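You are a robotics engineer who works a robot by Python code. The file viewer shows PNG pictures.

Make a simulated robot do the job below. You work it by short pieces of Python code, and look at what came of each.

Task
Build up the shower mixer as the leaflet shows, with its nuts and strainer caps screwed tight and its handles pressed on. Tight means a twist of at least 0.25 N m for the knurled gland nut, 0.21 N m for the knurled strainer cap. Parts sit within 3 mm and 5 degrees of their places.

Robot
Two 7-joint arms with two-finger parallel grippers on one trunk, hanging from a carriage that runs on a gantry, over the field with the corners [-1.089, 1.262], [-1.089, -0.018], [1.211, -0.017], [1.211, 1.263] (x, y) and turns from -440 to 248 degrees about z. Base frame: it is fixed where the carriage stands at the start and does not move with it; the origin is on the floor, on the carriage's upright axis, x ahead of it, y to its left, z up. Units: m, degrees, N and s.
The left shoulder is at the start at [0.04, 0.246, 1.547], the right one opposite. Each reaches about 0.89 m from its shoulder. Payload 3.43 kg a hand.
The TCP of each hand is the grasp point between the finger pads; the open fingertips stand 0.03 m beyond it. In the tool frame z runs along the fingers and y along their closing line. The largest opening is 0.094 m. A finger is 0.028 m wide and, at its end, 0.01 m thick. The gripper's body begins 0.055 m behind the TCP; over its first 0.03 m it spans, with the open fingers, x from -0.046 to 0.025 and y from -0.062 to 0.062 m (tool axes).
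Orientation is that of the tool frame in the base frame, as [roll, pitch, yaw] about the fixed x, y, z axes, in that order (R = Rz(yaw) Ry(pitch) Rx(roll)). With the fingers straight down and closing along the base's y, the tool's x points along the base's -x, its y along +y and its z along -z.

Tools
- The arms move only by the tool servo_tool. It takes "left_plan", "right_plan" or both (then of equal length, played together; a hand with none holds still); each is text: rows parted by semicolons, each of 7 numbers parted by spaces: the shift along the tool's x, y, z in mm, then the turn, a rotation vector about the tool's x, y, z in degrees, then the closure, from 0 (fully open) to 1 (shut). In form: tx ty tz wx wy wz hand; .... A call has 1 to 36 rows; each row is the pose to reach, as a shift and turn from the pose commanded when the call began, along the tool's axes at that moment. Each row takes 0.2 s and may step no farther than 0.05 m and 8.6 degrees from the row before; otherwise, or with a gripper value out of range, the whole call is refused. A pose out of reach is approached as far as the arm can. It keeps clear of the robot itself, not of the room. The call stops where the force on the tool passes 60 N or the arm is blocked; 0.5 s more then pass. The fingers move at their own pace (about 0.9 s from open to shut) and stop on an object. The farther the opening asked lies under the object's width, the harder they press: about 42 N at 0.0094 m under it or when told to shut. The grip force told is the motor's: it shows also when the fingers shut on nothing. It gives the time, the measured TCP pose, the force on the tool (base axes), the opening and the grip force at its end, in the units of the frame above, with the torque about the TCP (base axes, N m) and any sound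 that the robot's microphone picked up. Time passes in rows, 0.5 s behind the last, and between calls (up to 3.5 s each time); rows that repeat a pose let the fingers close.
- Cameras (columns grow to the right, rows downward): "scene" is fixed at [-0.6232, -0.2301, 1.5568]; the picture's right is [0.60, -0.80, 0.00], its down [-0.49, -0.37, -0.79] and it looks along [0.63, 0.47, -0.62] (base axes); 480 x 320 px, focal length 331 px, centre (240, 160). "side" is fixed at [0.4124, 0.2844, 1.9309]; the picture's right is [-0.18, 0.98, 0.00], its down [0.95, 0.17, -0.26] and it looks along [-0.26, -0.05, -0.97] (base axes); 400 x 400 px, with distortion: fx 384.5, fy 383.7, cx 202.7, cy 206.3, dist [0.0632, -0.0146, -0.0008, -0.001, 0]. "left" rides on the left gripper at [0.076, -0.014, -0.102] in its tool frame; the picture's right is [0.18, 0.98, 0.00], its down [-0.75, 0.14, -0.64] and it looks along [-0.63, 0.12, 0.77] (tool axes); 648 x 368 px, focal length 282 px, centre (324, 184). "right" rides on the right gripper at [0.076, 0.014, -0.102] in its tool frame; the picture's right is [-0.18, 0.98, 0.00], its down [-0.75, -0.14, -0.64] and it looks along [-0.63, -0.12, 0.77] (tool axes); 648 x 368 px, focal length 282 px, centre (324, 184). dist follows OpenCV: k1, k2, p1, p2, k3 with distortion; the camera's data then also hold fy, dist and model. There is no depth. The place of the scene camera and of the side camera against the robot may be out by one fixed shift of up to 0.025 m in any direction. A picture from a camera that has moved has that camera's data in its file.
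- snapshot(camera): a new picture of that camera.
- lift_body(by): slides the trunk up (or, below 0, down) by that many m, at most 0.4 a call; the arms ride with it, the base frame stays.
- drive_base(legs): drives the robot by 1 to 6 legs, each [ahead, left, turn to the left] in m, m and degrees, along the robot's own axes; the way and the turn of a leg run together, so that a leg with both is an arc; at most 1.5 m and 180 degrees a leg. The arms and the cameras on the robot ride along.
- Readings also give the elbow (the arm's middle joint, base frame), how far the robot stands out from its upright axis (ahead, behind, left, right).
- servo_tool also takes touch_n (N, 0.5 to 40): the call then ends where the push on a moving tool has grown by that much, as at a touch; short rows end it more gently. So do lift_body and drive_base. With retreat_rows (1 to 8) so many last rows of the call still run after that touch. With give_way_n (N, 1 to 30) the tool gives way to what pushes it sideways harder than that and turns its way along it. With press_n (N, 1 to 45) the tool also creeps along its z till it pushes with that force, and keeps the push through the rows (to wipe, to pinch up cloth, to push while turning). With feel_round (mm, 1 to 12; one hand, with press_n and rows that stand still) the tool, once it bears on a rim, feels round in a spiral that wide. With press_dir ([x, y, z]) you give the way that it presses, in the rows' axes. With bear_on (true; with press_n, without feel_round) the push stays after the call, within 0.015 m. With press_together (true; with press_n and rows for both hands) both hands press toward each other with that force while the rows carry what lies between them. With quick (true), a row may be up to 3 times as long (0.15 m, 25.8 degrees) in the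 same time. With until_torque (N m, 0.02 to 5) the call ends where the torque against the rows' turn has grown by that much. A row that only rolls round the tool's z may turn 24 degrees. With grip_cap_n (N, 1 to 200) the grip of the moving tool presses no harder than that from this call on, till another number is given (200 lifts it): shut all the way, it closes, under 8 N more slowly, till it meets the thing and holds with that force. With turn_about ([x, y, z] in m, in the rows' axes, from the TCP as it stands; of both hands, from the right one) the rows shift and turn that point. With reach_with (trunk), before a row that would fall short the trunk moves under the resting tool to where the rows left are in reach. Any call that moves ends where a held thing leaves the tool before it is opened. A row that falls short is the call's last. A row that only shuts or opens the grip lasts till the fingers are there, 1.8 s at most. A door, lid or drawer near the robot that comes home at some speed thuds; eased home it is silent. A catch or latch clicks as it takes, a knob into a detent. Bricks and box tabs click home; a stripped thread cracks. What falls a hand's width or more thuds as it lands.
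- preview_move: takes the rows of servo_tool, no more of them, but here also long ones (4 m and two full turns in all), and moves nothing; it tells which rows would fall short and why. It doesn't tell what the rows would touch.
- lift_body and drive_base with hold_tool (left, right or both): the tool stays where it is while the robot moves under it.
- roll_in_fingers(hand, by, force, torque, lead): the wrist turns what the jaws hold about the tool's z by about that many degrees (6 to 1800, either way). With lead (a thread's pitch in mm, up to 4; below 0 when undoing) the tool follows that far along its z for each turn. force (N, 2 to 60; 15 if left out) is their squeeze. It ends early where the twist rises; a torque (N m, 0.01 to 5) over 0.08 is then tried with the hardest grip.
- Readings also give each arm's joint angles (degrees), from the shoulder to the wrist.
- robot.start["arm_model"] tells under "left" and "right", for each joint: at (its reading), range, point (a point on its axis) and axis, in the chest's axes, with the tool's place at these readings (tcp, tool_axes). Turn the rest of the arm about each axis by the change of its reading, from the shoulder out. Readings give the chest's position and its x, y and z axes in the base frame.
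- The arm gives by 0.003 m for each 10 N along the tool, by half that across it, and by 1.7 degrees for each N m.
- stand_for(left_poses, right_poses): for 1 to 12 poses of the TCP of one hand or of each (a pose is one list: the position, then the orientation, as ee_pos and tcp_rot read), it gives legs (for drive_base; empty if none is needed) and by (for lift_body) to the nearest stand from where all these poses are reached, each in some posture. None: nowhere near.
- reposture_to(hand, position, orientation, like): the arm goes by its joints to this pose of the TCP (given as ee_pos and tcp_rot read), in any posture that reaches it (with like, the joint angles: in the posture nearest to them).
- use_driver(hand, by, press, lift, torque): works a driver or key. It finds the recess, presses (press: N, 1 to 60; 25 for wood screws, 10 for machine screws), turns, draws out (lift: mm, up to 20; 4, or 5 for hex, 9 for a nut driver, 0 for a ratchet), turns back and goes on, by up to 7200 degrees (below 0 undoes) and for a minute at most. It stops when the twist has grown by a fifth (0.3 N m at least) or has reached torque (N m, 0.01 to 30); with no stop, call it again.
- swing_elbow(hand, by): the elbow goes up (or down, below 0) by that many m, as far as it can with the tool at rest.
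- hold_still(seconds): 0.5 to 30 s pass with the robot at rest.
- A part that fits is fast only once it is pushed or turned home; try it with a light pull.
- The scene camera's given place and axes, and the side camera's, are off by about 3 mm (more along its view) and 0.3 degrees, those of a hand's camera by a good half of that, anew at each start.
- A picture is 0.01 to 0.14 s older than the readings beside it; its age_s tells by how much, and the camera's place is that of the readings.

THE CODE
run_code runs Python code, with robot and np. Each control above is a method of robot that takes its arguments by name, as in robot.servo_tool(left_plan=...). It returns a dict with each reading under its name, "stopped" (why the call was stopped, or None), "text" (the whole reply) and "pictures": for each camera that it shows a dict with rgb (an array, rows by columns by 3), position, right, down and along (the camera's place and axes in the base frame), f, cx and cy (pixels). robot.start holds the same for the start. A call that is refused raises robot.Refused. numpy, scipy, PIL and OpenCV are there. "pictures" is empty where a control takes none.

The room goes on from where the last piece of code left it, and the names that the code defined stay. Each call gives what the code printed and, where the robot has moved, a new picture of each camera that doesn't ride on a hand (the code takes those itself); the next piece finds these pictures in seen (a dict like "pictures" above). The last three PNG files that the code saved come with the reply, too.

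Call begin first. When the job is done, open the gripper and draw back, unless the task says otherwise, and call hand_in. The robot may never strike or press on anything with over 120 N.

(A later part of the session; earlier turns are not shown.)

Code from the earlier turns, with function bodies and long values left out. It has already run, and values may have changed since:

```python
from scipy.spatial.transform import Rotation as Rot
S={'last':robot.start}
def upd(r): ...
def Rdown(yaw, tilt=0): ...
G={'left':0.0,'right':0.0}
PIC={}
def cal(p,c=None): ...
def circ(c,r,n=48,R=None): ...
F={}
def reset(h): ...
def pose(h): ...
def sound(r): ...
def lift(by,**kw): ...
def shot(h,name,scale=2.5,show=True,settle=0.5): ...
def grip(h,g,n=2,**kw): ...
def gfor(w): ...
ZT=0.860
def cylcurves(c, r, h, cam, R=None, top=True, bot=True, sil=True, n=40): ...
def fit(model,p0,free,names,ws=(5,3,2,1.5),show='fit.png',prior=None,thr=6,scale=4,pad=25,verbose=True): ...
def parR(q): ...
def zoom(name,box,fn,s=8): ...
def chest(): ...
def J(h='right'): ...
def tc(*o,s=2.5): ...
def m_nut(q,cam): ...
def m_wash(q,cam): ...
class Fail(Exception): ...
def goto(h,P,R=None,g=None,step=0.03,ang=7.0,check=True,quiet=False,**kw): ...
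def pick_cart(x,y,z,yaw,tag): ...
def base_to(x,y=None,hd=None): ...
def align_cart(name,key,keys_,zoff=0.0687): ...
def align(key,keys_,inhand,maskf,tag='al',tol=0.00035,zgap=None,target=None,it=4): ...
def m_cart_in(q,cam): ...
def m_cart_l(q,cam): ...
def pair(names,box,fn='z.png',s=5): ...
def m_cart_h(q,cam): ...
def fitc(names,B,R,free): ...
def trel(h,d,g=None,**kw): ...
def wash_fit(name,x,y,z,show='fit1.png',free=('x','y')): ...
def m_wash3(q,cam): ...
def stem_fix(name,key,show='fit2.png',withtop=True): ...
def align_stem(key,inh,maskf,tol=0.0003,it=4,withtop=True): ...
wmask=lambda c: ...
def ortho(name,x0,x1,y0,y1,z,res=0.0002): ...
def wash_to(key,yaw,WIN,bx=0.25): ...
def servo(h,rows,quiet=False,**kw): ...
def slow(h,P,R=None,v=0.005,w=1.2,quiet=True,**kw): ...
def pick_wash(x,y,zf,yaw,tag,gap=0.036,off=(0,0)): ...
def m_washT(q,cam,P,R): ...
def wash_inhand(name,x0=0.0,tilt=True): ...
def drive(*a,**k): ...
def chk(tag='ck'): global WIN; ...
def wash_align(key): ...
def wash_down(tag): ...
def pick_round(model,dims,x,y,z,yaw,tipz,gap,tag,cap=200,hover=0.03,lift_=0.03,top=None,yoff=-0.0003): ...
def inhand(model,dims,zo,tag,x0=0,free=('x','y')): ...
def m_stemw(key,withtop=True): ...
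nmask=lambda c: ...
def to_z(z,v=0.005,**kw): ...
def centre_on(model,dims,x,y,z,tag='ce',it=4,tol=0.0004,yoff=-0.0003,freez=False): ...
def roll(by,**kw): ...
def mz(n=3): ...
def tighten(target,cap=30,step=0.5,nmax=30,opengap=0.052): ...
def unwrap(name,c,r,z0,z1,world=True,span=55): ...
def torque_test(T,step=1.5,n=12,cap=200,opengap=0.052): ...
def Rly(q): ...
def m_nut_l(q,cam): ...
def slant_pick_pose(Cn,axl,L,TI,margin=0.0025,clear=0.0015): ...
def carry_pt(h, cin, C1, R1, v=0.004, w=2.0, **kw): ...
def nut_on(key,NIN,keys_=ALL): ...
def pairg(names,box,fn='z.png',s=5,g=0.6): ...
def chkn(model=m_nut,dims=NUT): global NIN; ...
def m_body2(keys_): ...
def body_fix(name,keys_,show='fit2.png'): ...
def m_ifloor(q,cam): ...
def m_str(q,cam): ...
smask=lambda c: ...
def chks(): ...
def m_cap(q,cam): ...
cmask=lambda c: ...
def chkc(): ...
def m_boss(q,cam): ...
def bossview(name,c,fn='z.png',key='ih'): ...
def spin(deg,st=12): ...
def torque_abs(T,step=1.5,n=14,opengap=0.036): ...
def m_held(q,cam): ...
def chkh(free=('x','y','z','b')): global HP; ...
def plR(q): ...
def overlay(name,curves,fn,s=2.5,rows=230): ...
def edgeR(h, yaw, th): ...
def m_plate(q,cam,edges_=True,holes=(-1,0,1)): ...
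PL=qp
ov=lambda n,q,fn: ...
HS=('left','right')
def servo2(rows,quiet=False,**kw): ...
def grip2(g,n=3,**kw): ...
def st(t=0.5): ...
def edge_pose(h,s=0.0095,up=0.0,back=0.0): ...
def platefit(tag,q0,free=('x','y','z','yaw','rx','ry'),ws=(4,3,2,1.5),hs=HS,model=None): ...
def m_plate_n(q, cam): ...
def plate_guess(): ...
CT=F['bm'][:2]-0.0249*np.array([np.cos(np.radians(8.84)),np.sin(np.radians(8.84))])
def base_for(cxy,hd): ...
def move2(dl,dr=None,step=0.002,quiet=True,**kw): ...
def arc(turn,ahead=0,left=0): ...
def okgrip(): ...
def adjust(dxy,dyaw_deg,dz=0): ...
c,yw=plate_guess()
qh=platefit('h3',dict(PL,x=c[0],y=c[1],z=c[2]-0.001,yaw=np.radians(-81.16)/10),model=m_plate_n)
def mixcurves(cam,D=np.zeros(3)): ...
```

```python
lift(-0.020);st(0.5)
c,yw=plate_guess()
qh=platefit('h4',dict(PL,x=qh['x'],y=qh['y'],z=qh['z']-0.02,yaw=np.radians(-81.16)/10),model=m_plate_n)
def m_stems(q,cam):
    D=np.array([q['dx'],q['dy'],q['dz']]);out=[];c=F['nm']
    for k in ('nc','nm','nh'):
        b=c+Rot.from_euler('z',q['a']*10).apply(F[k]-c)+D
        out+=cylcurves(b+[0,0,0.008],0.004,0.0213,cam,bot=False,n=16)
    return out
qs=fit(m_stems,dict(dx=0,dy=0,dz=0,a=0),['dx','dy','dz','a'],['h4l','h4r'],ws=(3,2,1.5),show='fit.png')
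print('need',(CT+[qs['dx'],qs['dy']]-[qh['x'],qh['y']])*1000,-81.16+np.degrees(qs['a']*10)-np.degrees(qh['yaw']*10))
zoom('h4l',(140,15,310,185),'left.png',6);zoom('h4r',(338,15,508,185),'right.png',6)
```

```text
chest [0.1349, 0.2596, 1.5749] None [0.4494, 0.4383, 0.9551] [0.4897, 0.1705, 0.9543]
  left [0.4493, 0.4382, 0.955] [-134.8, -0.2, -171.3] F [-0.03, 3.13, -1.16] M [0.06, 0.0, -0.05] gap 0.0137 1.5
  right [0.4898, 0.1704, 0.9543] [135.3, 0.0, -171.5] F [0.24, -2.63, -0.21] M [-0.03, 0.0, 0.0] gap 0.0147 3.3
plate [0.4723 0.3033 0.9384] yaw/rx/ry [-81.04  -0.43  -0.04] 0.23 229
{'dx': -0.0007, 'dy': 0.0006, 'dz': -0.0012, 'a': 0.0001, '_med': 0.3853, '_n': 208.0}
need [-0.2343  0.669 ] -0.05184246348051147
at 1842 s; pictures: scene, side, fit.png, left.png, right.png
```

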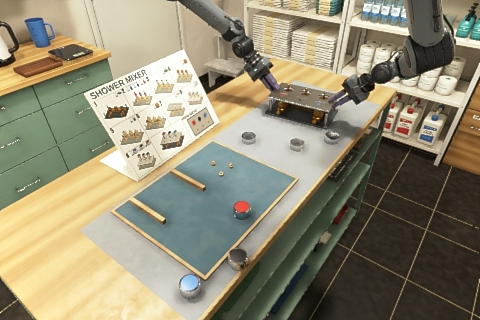

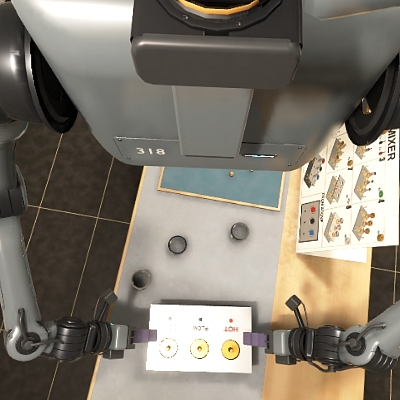

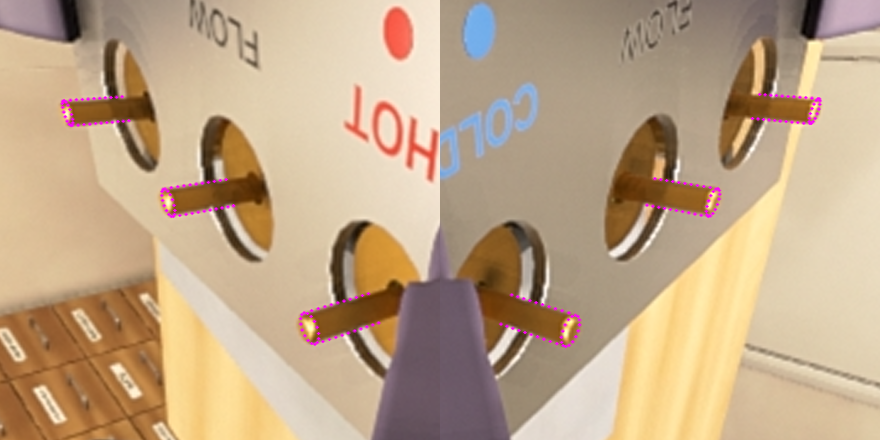

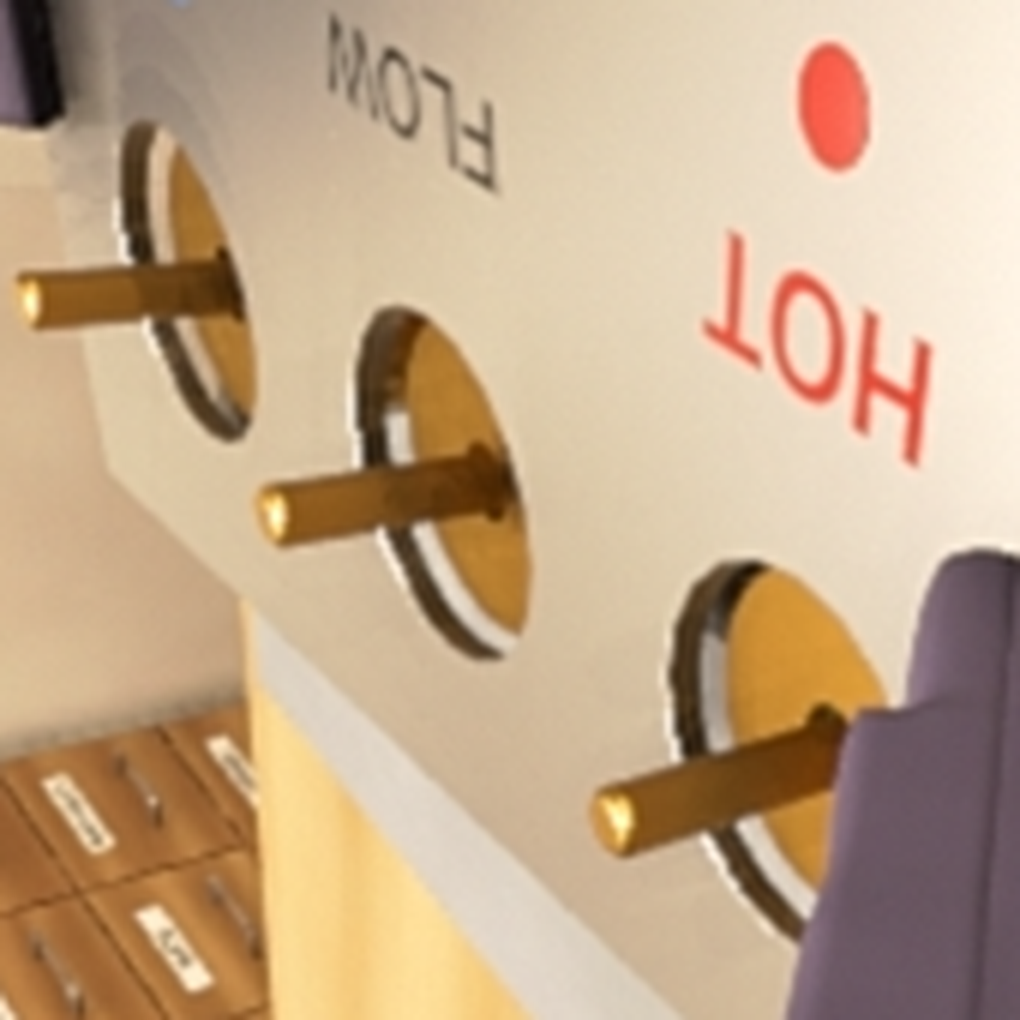

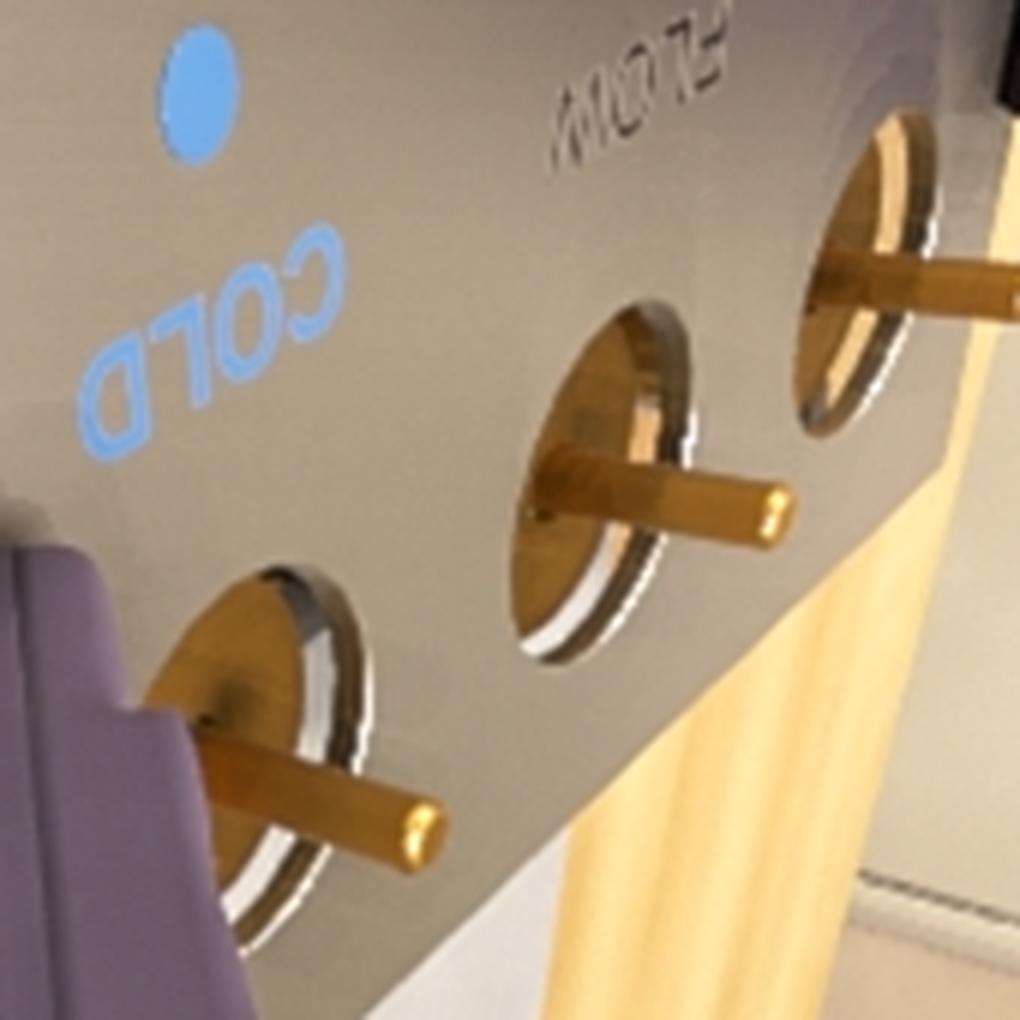

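```python
move2([-0.0001,0.0006,0])
move2([0,0,-0.007],step=0.0007);r=st(1.0)
qh=platefit('h5',dict(qh,z=qh['z']-0.007),model=m_plate_n)
zoom('h5l',(140,15,310,185),'left.png',6);zoom('h5r',(338,15,508,185),'right.png',6)
```

```text
left [0.4488, 0.4386, 0.9505] [-134.8, -0.1, -171.4] F [-0.95, 3.12, -0.03] M [0.09, 0.01, -0.04] gap 0.0142 1.0
  right [0.4886, 0.1707, 0.9479] [135.3, -0.1, -171.6] F [0.53, -2.95, 0.1] M [-0.06, -0.01, -0.03] gap 0.0147 2.3
plate [0.4717 0.3045 0.9318] yaw/rx/ry [-81.62  -0.48   0.52] 0.32 224
at 1846 s; pictures: scene, side, left.png, right.png
```

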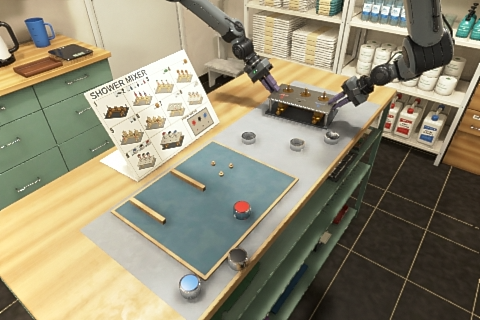

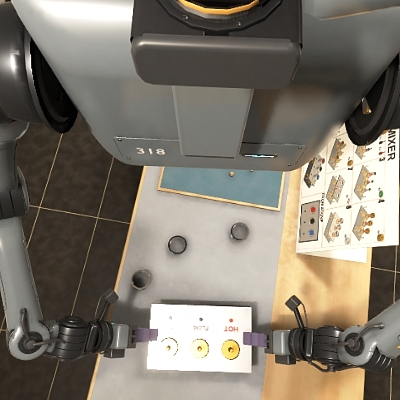

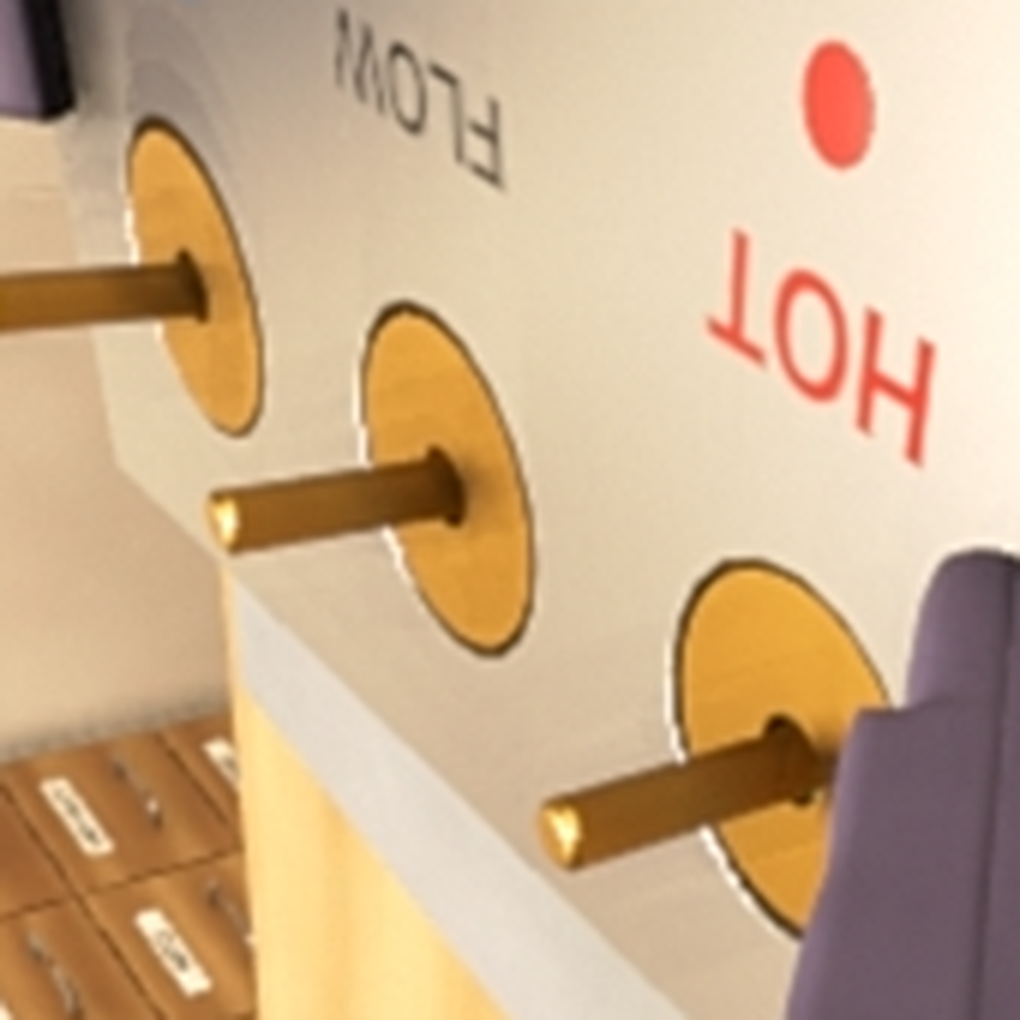

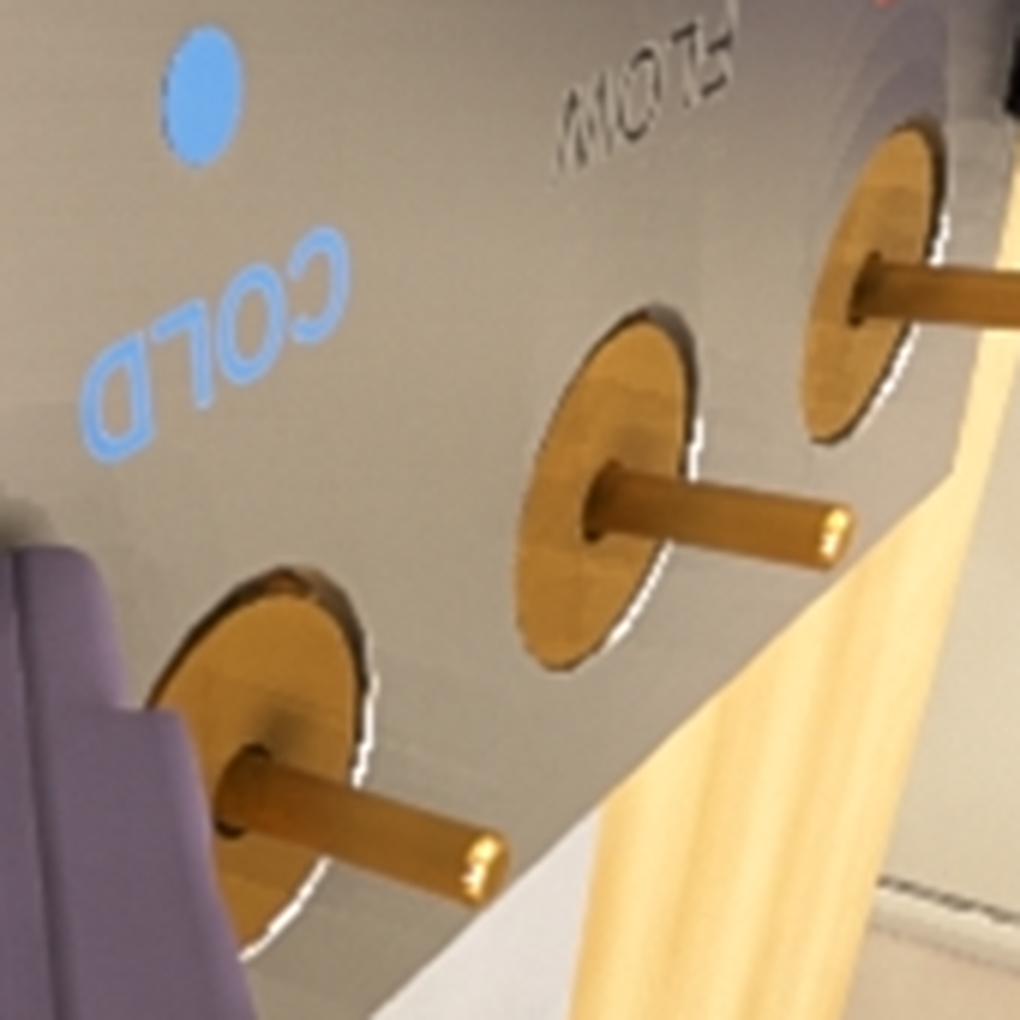

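```python
move2([0.0002,-0.0003,-0.001],[0.0008,-0.0003,0]);st(0.5)
move2([0,0,-0.005],step=0.0007);r=st(1.0)
move2([0,0,-0.003],step=0.0007);r=st(1.0)
qh=platefit('h6',dict(qh,z=0.9235,rx=0,ry=0),model=m_plate_n)
zoom('h6l',(140,15,310,185),'left.png',6);zoom('h6r',(338,15,508,185),'right.png',6)
```

```text
left [0.4505, 0.4397, 0.9488] [-134.7, -0.2, -171.3] F [-0.65, 2.21, 0.08] M [0.06, 0.0, 0.0] gap 0.0142 1.8
  right [0.4915, 0.169, 0.949] [135.3, -0.1, -171.5] F [0.32, -2.83, 0.18] M [-0.06, 0.01, 0.01] gap 0.0146 2.6
  left [0.4506, 0.4393, 0.9432] [-134.8, -0.2, -171.4] F [-0.69, 3.78, -0.26] M [0.07, -0.01, -0.02] gap 0.0143 2.0
  right [0.4892, 0.1704, 0.9428] [135.4, -0.1, -171.5] F [0.55, -3.31, 0.27] M [-0.07, -0.02, 0.03] gap 0.0145 2.4
  left [0.4498, 0.438, 0.9416] [-134.4, -0.1, -171.4] F [-1.26, 2.32, 2.74] M [-0.06, -0.01, -0.05] gap 0.0142 1.8
  right [0.4913, 0.1692, 0.9407] [135.2, -0.1, -171.5] F [0.82, -2.75, 2.71] M [0.0, 0.0, 0.06] gap 0.0145 2.3
plate [0.4727 0.3035 0.9232] yaw/rx/ry [-81.22  -0.42  -0.09] 0.29 224
at 1853 s; pictures: scene, side, left.png, right.png
```

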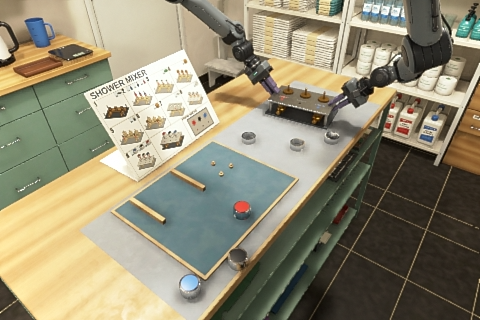

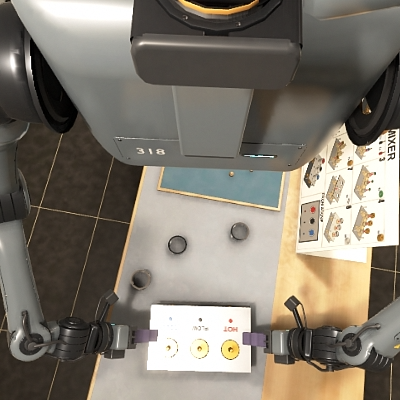

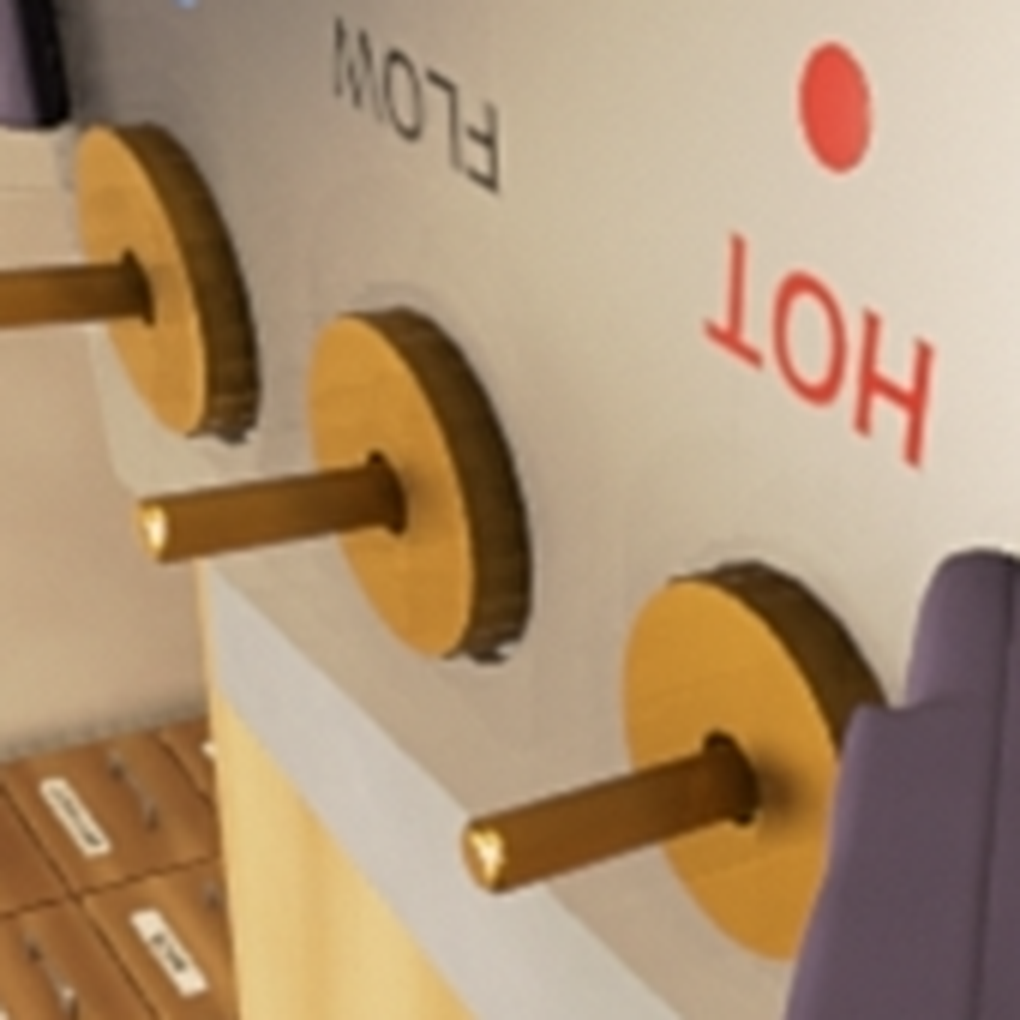

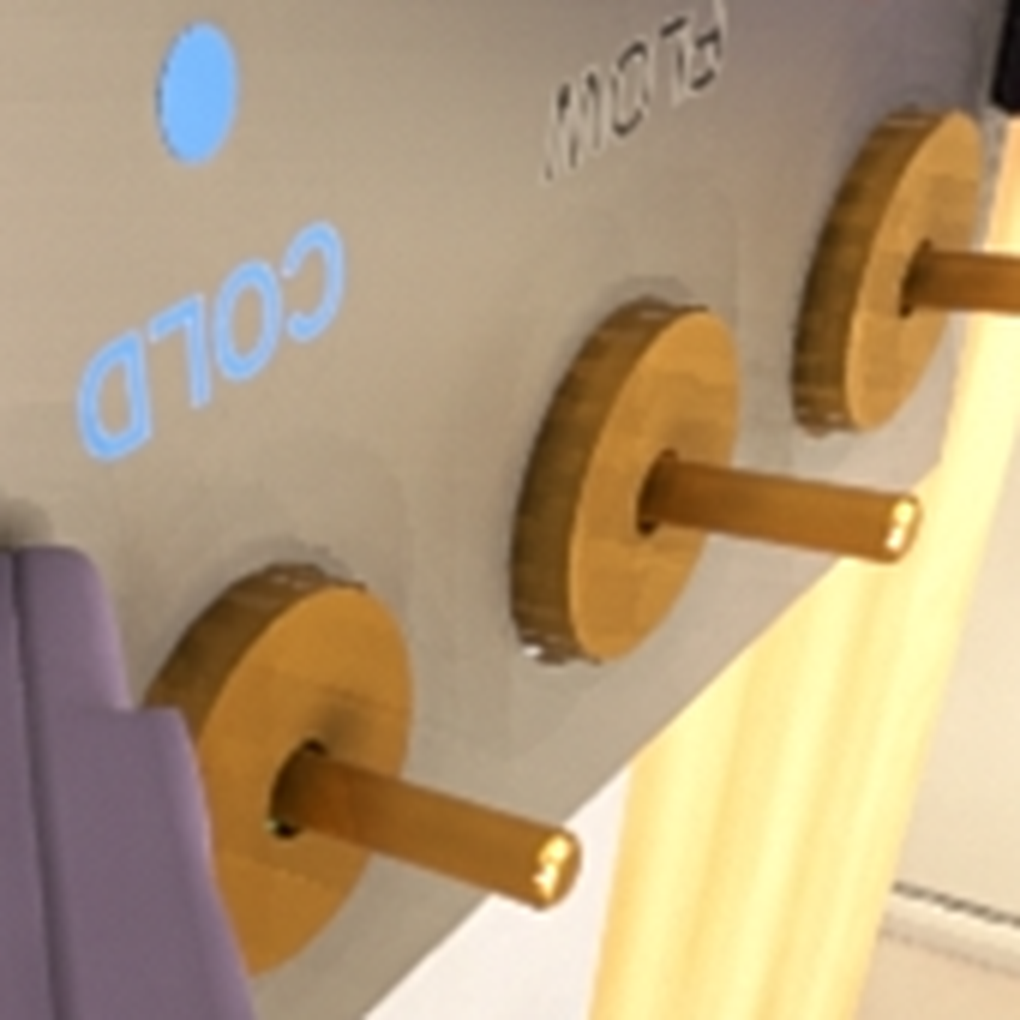

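```python
grip2(gfor(0.021),quiet=True,n=3);st(0.5)
servo2({h:[[0,0,-2*(k+1),0,0,0,G[h]] for k in range(8)]+[[0,0,-16-6*(k+1),0,0,0,G[h]] for k in range(6)] for h in HS},quiet=True);st(0.5)
qh=platefit('h7',dict(qh,z=0.923,rx=0,ry=0),model=m_plate_n)
```

```text
left [0.451, 0.4389, 0.9406] [-134.4, -0.1, -171.4] F [0.28, 0.19, -0.06] M [-0.01, 0.0, -0.01] gap 0.0209 0.2
  right [0.4903, 0.1691, 0.9407] [135.0, 0.0, -171.4] F [-0.24, -0.03, 0.03] M [0.02, 0.0, -0.01] gap 0.022 0.1
  left [0.444, 0.4759, 0.9772] [-134.4, -0.1, -171.4] F [-0.33, -0.06, 0.28] M [0.01, 0.01, -0.01] gap 0.0209 0.1
  right [0.496, 0.1334, 0.9776] [135.2, 0.2, -171.5] F [-0.3, -0.33, -0.66] M [0.02, 0.04, 0.01] gap 0.026 0.0
plate [0.4733 0.3036 0.9238] yaw/rx/ry [-81.19   0.02   0.03] 0.17 253
at 1860 s; pictures: scene, side, left.png, right.png
```

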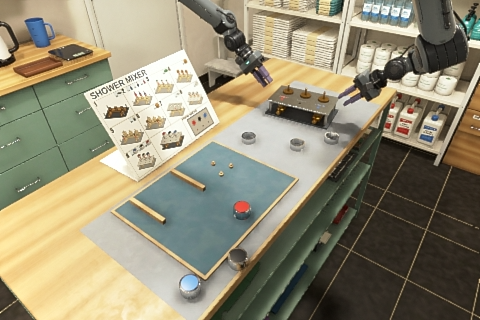

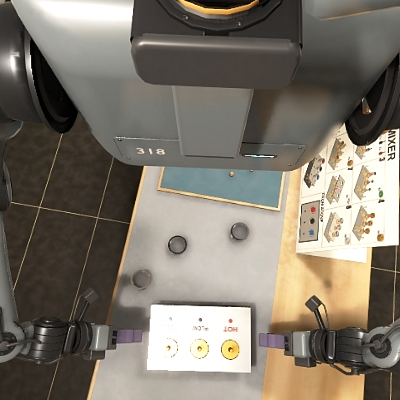

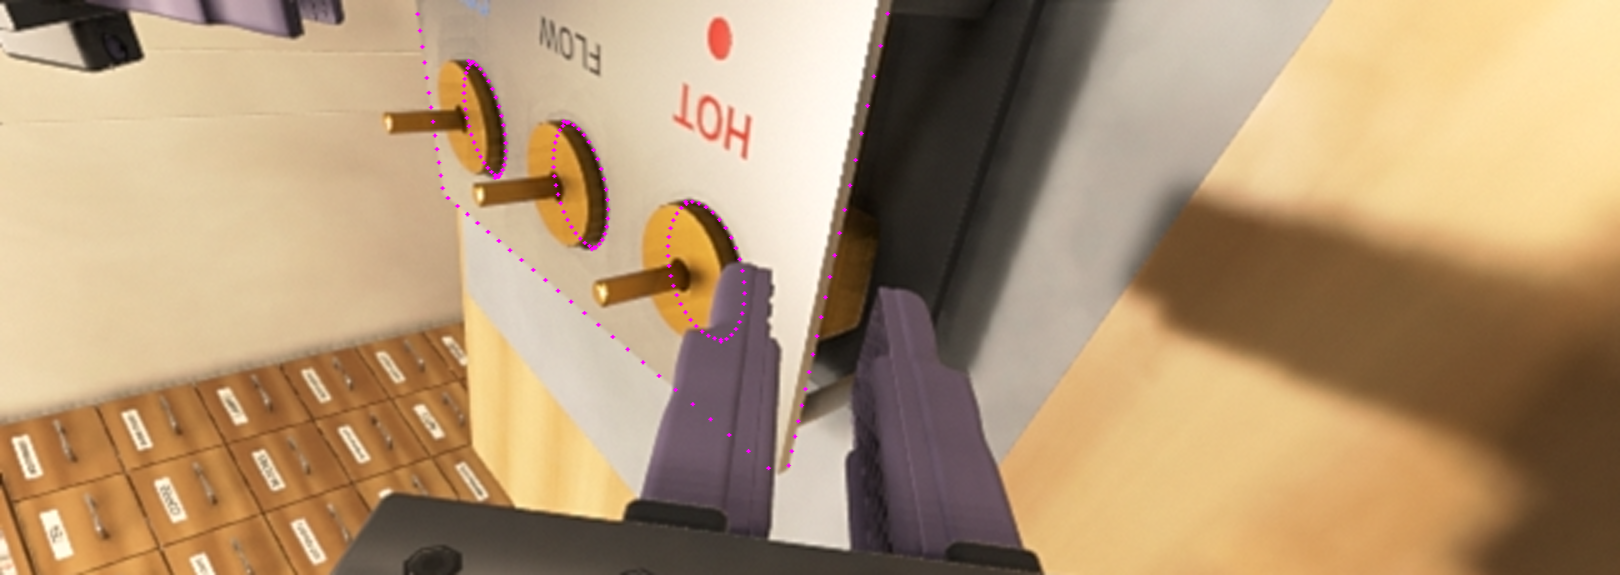

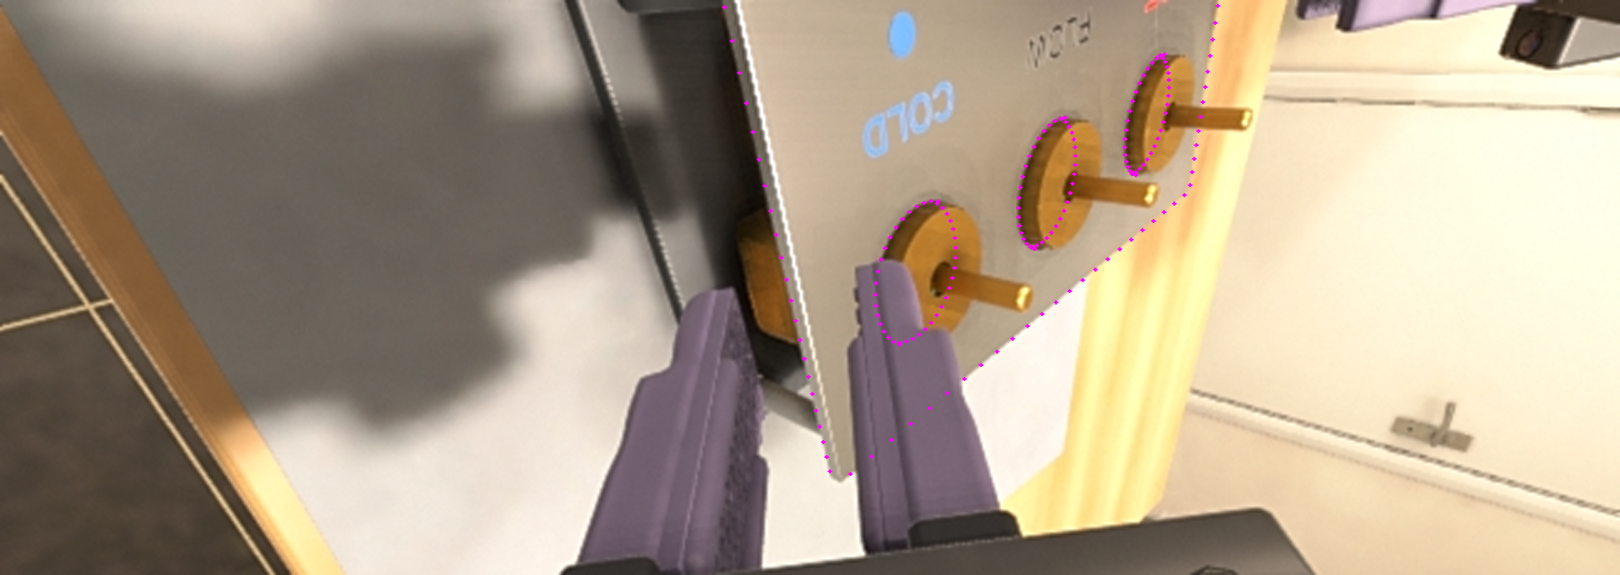

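```python
ZP=0.9232
lift(0.04);move2([0,0,0.06],step=0.015)
for t in (40,41.5):
    r=upd(robot.drive_base(legs=[[0,-0.29*np.radians(t),t]]));reset('left');reset('right');sound(r);print(r['robot x, y, heading'],r['stopped'],r['left_ee_pos'],r['right_ee_pos'])
base_to(0.10,0.003,90)
b=S['last']['robot x, y, heading']
goto('left',[b[0]-0.28,0.25,1.14],Rdown(90),g=gfor(0.05),step=0.02);J('left')
goto('right',[0.28,0.30,1.02],Rdown(90),g=gfor(0.075),step=0.02);J()
grip('right',gfor(0.075),grip_cap_n=200,quiet=True)
shot('right','sa')
```

```text
chest [0.1356, 0.2596, 1.6111] None [0.4452, 0.4753, 1.0177] [0.4955, 0.1338, 1.0173]
[0.2257, 0.0836, 47.4] None [0.3305, 0.4476, 1.0766] [0.5851, 0.2165, 1.0763]
[0.4173, 0.0048, 89.7] None [0.2501, 0.3463, 1.0769] [0.5952, 0.3471, 1.0752]
base [0.1056, 0.0138, 89.1] None [-0.061, 0.3493, 1.0752] [0.2822, 0.3487, 1.0754]
left t 1872.6 pos [-0.1774, 0.2484, 1.1411] rot [179.8, 0.0, -90.0] F [-0.2, -0.9, 0.6] M [-0.01, -0.02, 0.01] gap 0.0499 gf 0.1 stop None
[31.9, 66.6, -72.6, 128.9, -72.0, -39.2, 143.1]
right t 1874.5 pos [0.2804, 0.2999, 1.0207] rot [-180.0, 0.2, -90.1] F [0.4, 0.6, 0.0] M [-0.01, 0.02, 0.0] gap 0.0753 gf 0.1 stop None
[5.3, 29.9, -40.1, 97.3, -72.2, -62.6, 112.0]
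at 1876 s; pictures: scene, side, sa.png
```

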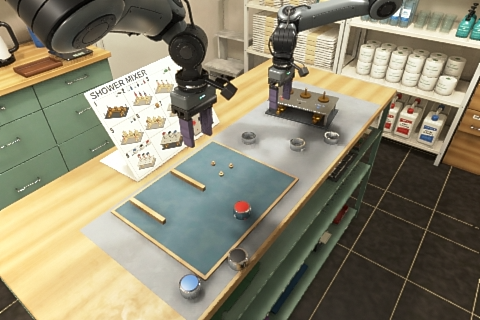

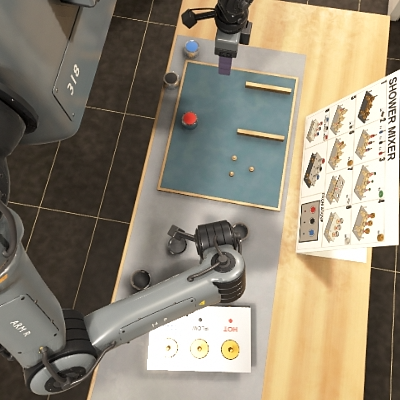

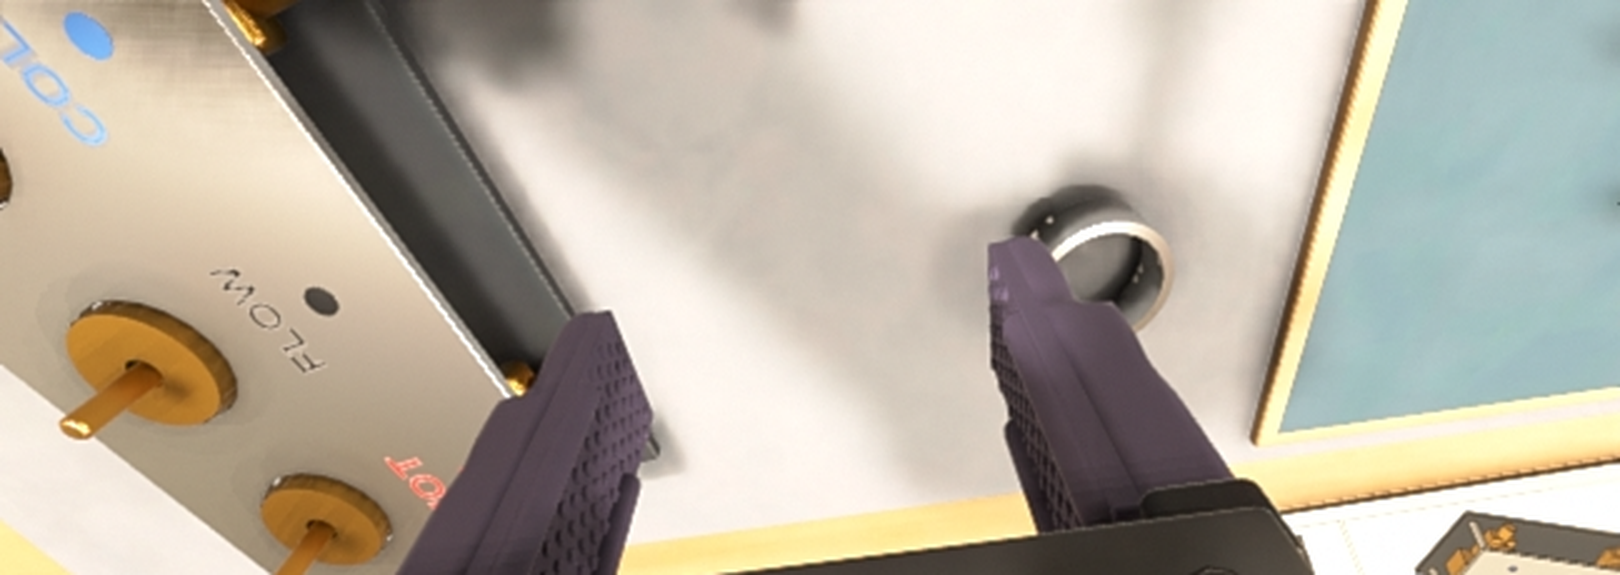

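```python
base_to(0.0,0.003,90)
goto('right',[0.184,0.359,0.97],Rdown(90),step=0.02,quiet=True);shot('right','sb');J()
goto('right',[0.184,0.33,0.945],Rdown(90),step=0.02,quiet=True);shot('right','sc',show=False)
goto('right',[0.184,0.375,0.935],Rdown(90),step=0.02,quiet=True);shot('right','sd')
def m_slv(q,cam):
    c=np.array([q['x'],q['y'],q['z']]);R=parR(q)
    return cylcurves(c,q['r'],q['h'],cam,R,bot=q.get('bot',1))+[(circ(c+R.apply([0,0,q['h']]),q['ri'],40,R),True)]
qs=fit(m_slv,dict(x=0.184,y=0.359,z=ZT,r=0.026,h=0.026,ri=0.022,bot=0),['x','y','r','h','ri'],['sb','sc','sd'],ws=(4,3,2,1.5),show='fit.png')
```

```text
base [-0.0007, -0.0001, 90.4] None [-0.282, 0.2354, 1.1408] [0.1737, 0.2918, 1.0205]
[13.7, 26.5, -44.2, 78.5, -57.4, -55.6, 95.2]
{'x': 0.1837, 'y': 0.3615, 'z': 0.86, 'r': 0.0272, 'h': 0.0226, 'ri': 0.0236, 'bot': 0.0, '_med': 0.5547, '_n': 199.0}
at 1882 s; pictures: scene, side, sb.png, sd.png, fit.png
```

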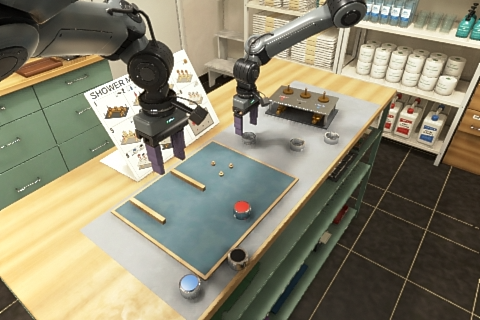

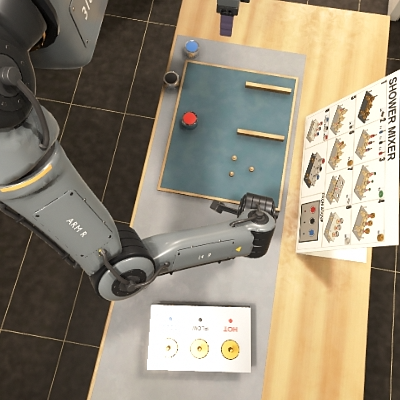

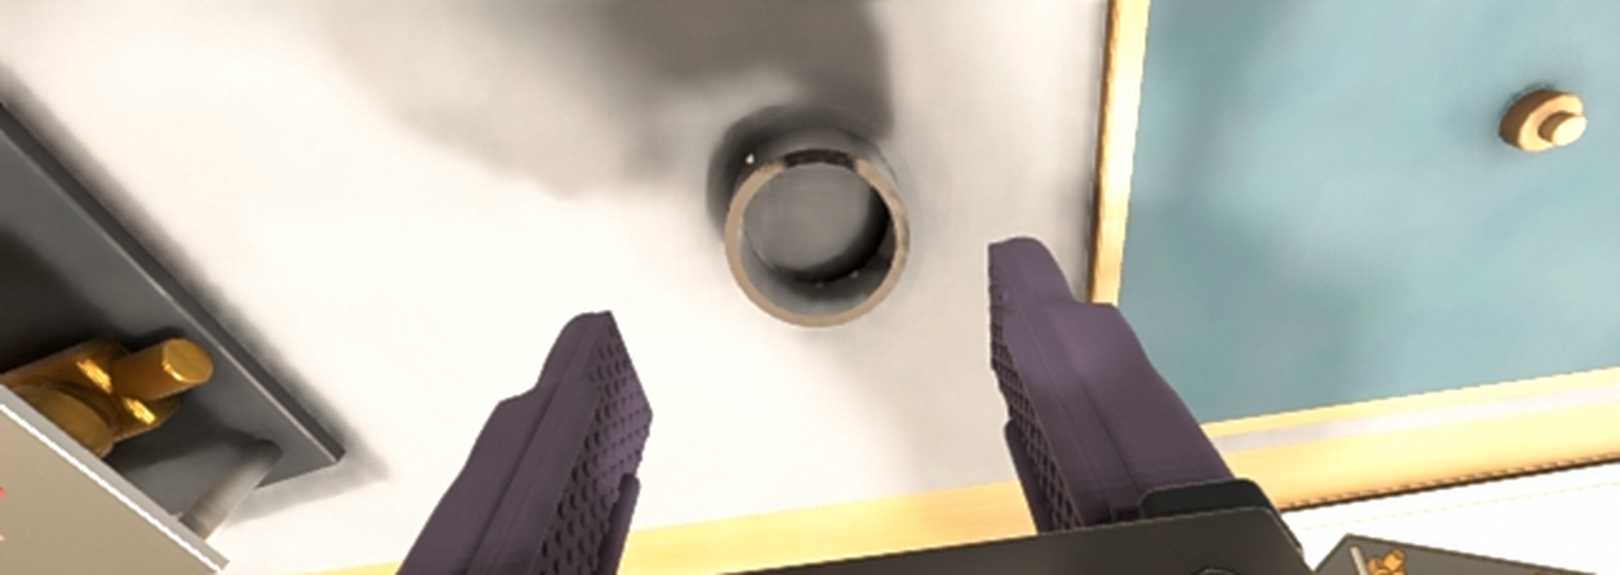

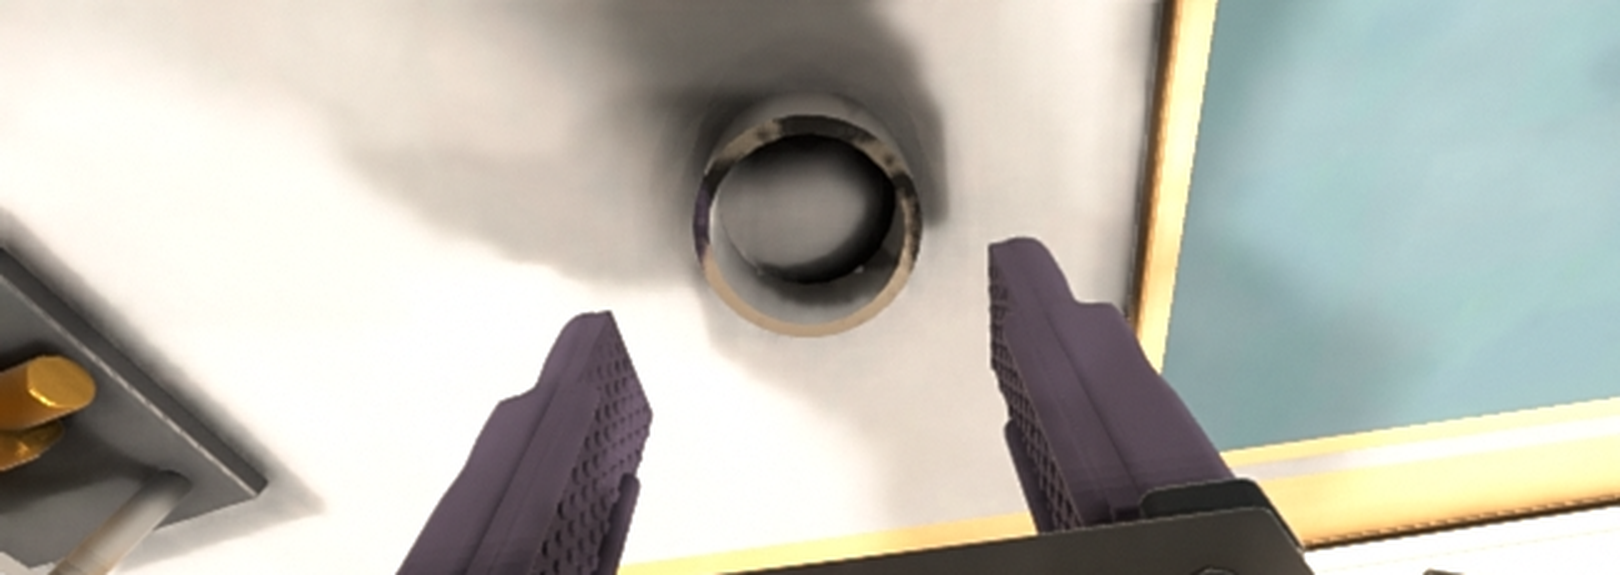

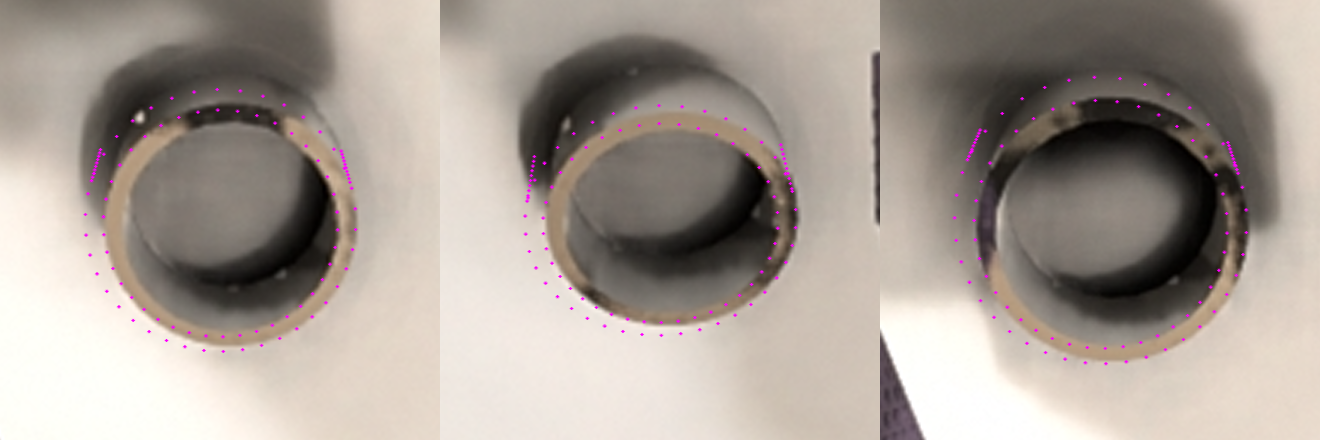

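```python
qs=fit(m_slv,dict(x=0.1818,y=0.3625,z=ZT,r=0.0252,h=0.0226,ri=0.0216,bot=0),['x','y','r','h','ri'],['sb','sc','sd'],ws=(2.5,2,1.5),show='fit.png')
```

```text
{'x': 0.1821, 'y': 0.3654, 'z': 0.86, 'r': 0.0263, 'h': 0.0161, 'ri': 0.0224, 'bot': 0.0, '_med': 0.3539, '_n': 283.0}
at 1882 s; pictures: fit.png
```

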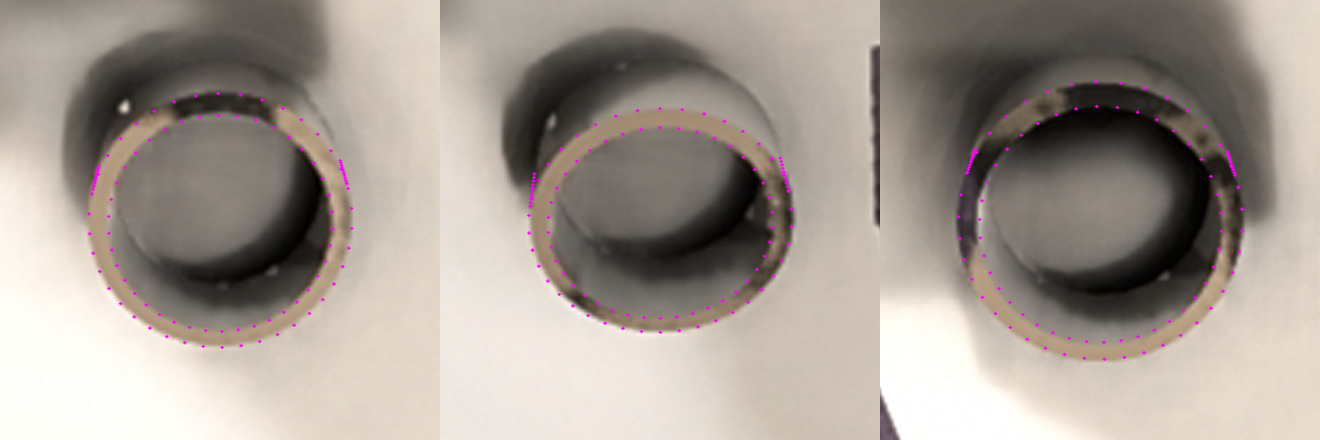

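```python
def m_slv2(q,cam):
    c=np.array([q['x'],q['y'],q['z']]);v=cam-c;a0=np.arctan2(v[1],v[0]);a=a0+np.pi+np.linspace(-0.9,0.9,14)
    return m_slv(dict(q,bot=1),cam)+[(c+np.stack([q['ri']*np.cos(a),q['ri']*np.sin(a),0*a],1),False)]
for h0 in (0.018,0.021):
    qs=fit(m_slv2,dict(x=0.182,y=0.3654-(h0-0.016)*0.45,z=ZT,r=0.026,h=h0,ri=0.0222),['x','y','r','h','ri'],['sa','c0','sc','sd'],ws=(2.5,2,1.5),show='fit%d.png'%(h0*1000),thr=4)
```

```text
{'x': 0.182, 'y': 0.3653, 'z': 0.86, 'r': 0.0263, 'h': 0.0169, 'ri': 0.0225, '_med': 0.4117, '_n': 328.0}
{'x': 0.1816, 'y': 0.3636, 'z': 0.86, 'r': 0.0258, 'h': 0.0191, 'ri': 0.0219, '_med': 0.3575, '_n': 321.0}
at 1882 s; pictures: fit18.png, fit21.png
```

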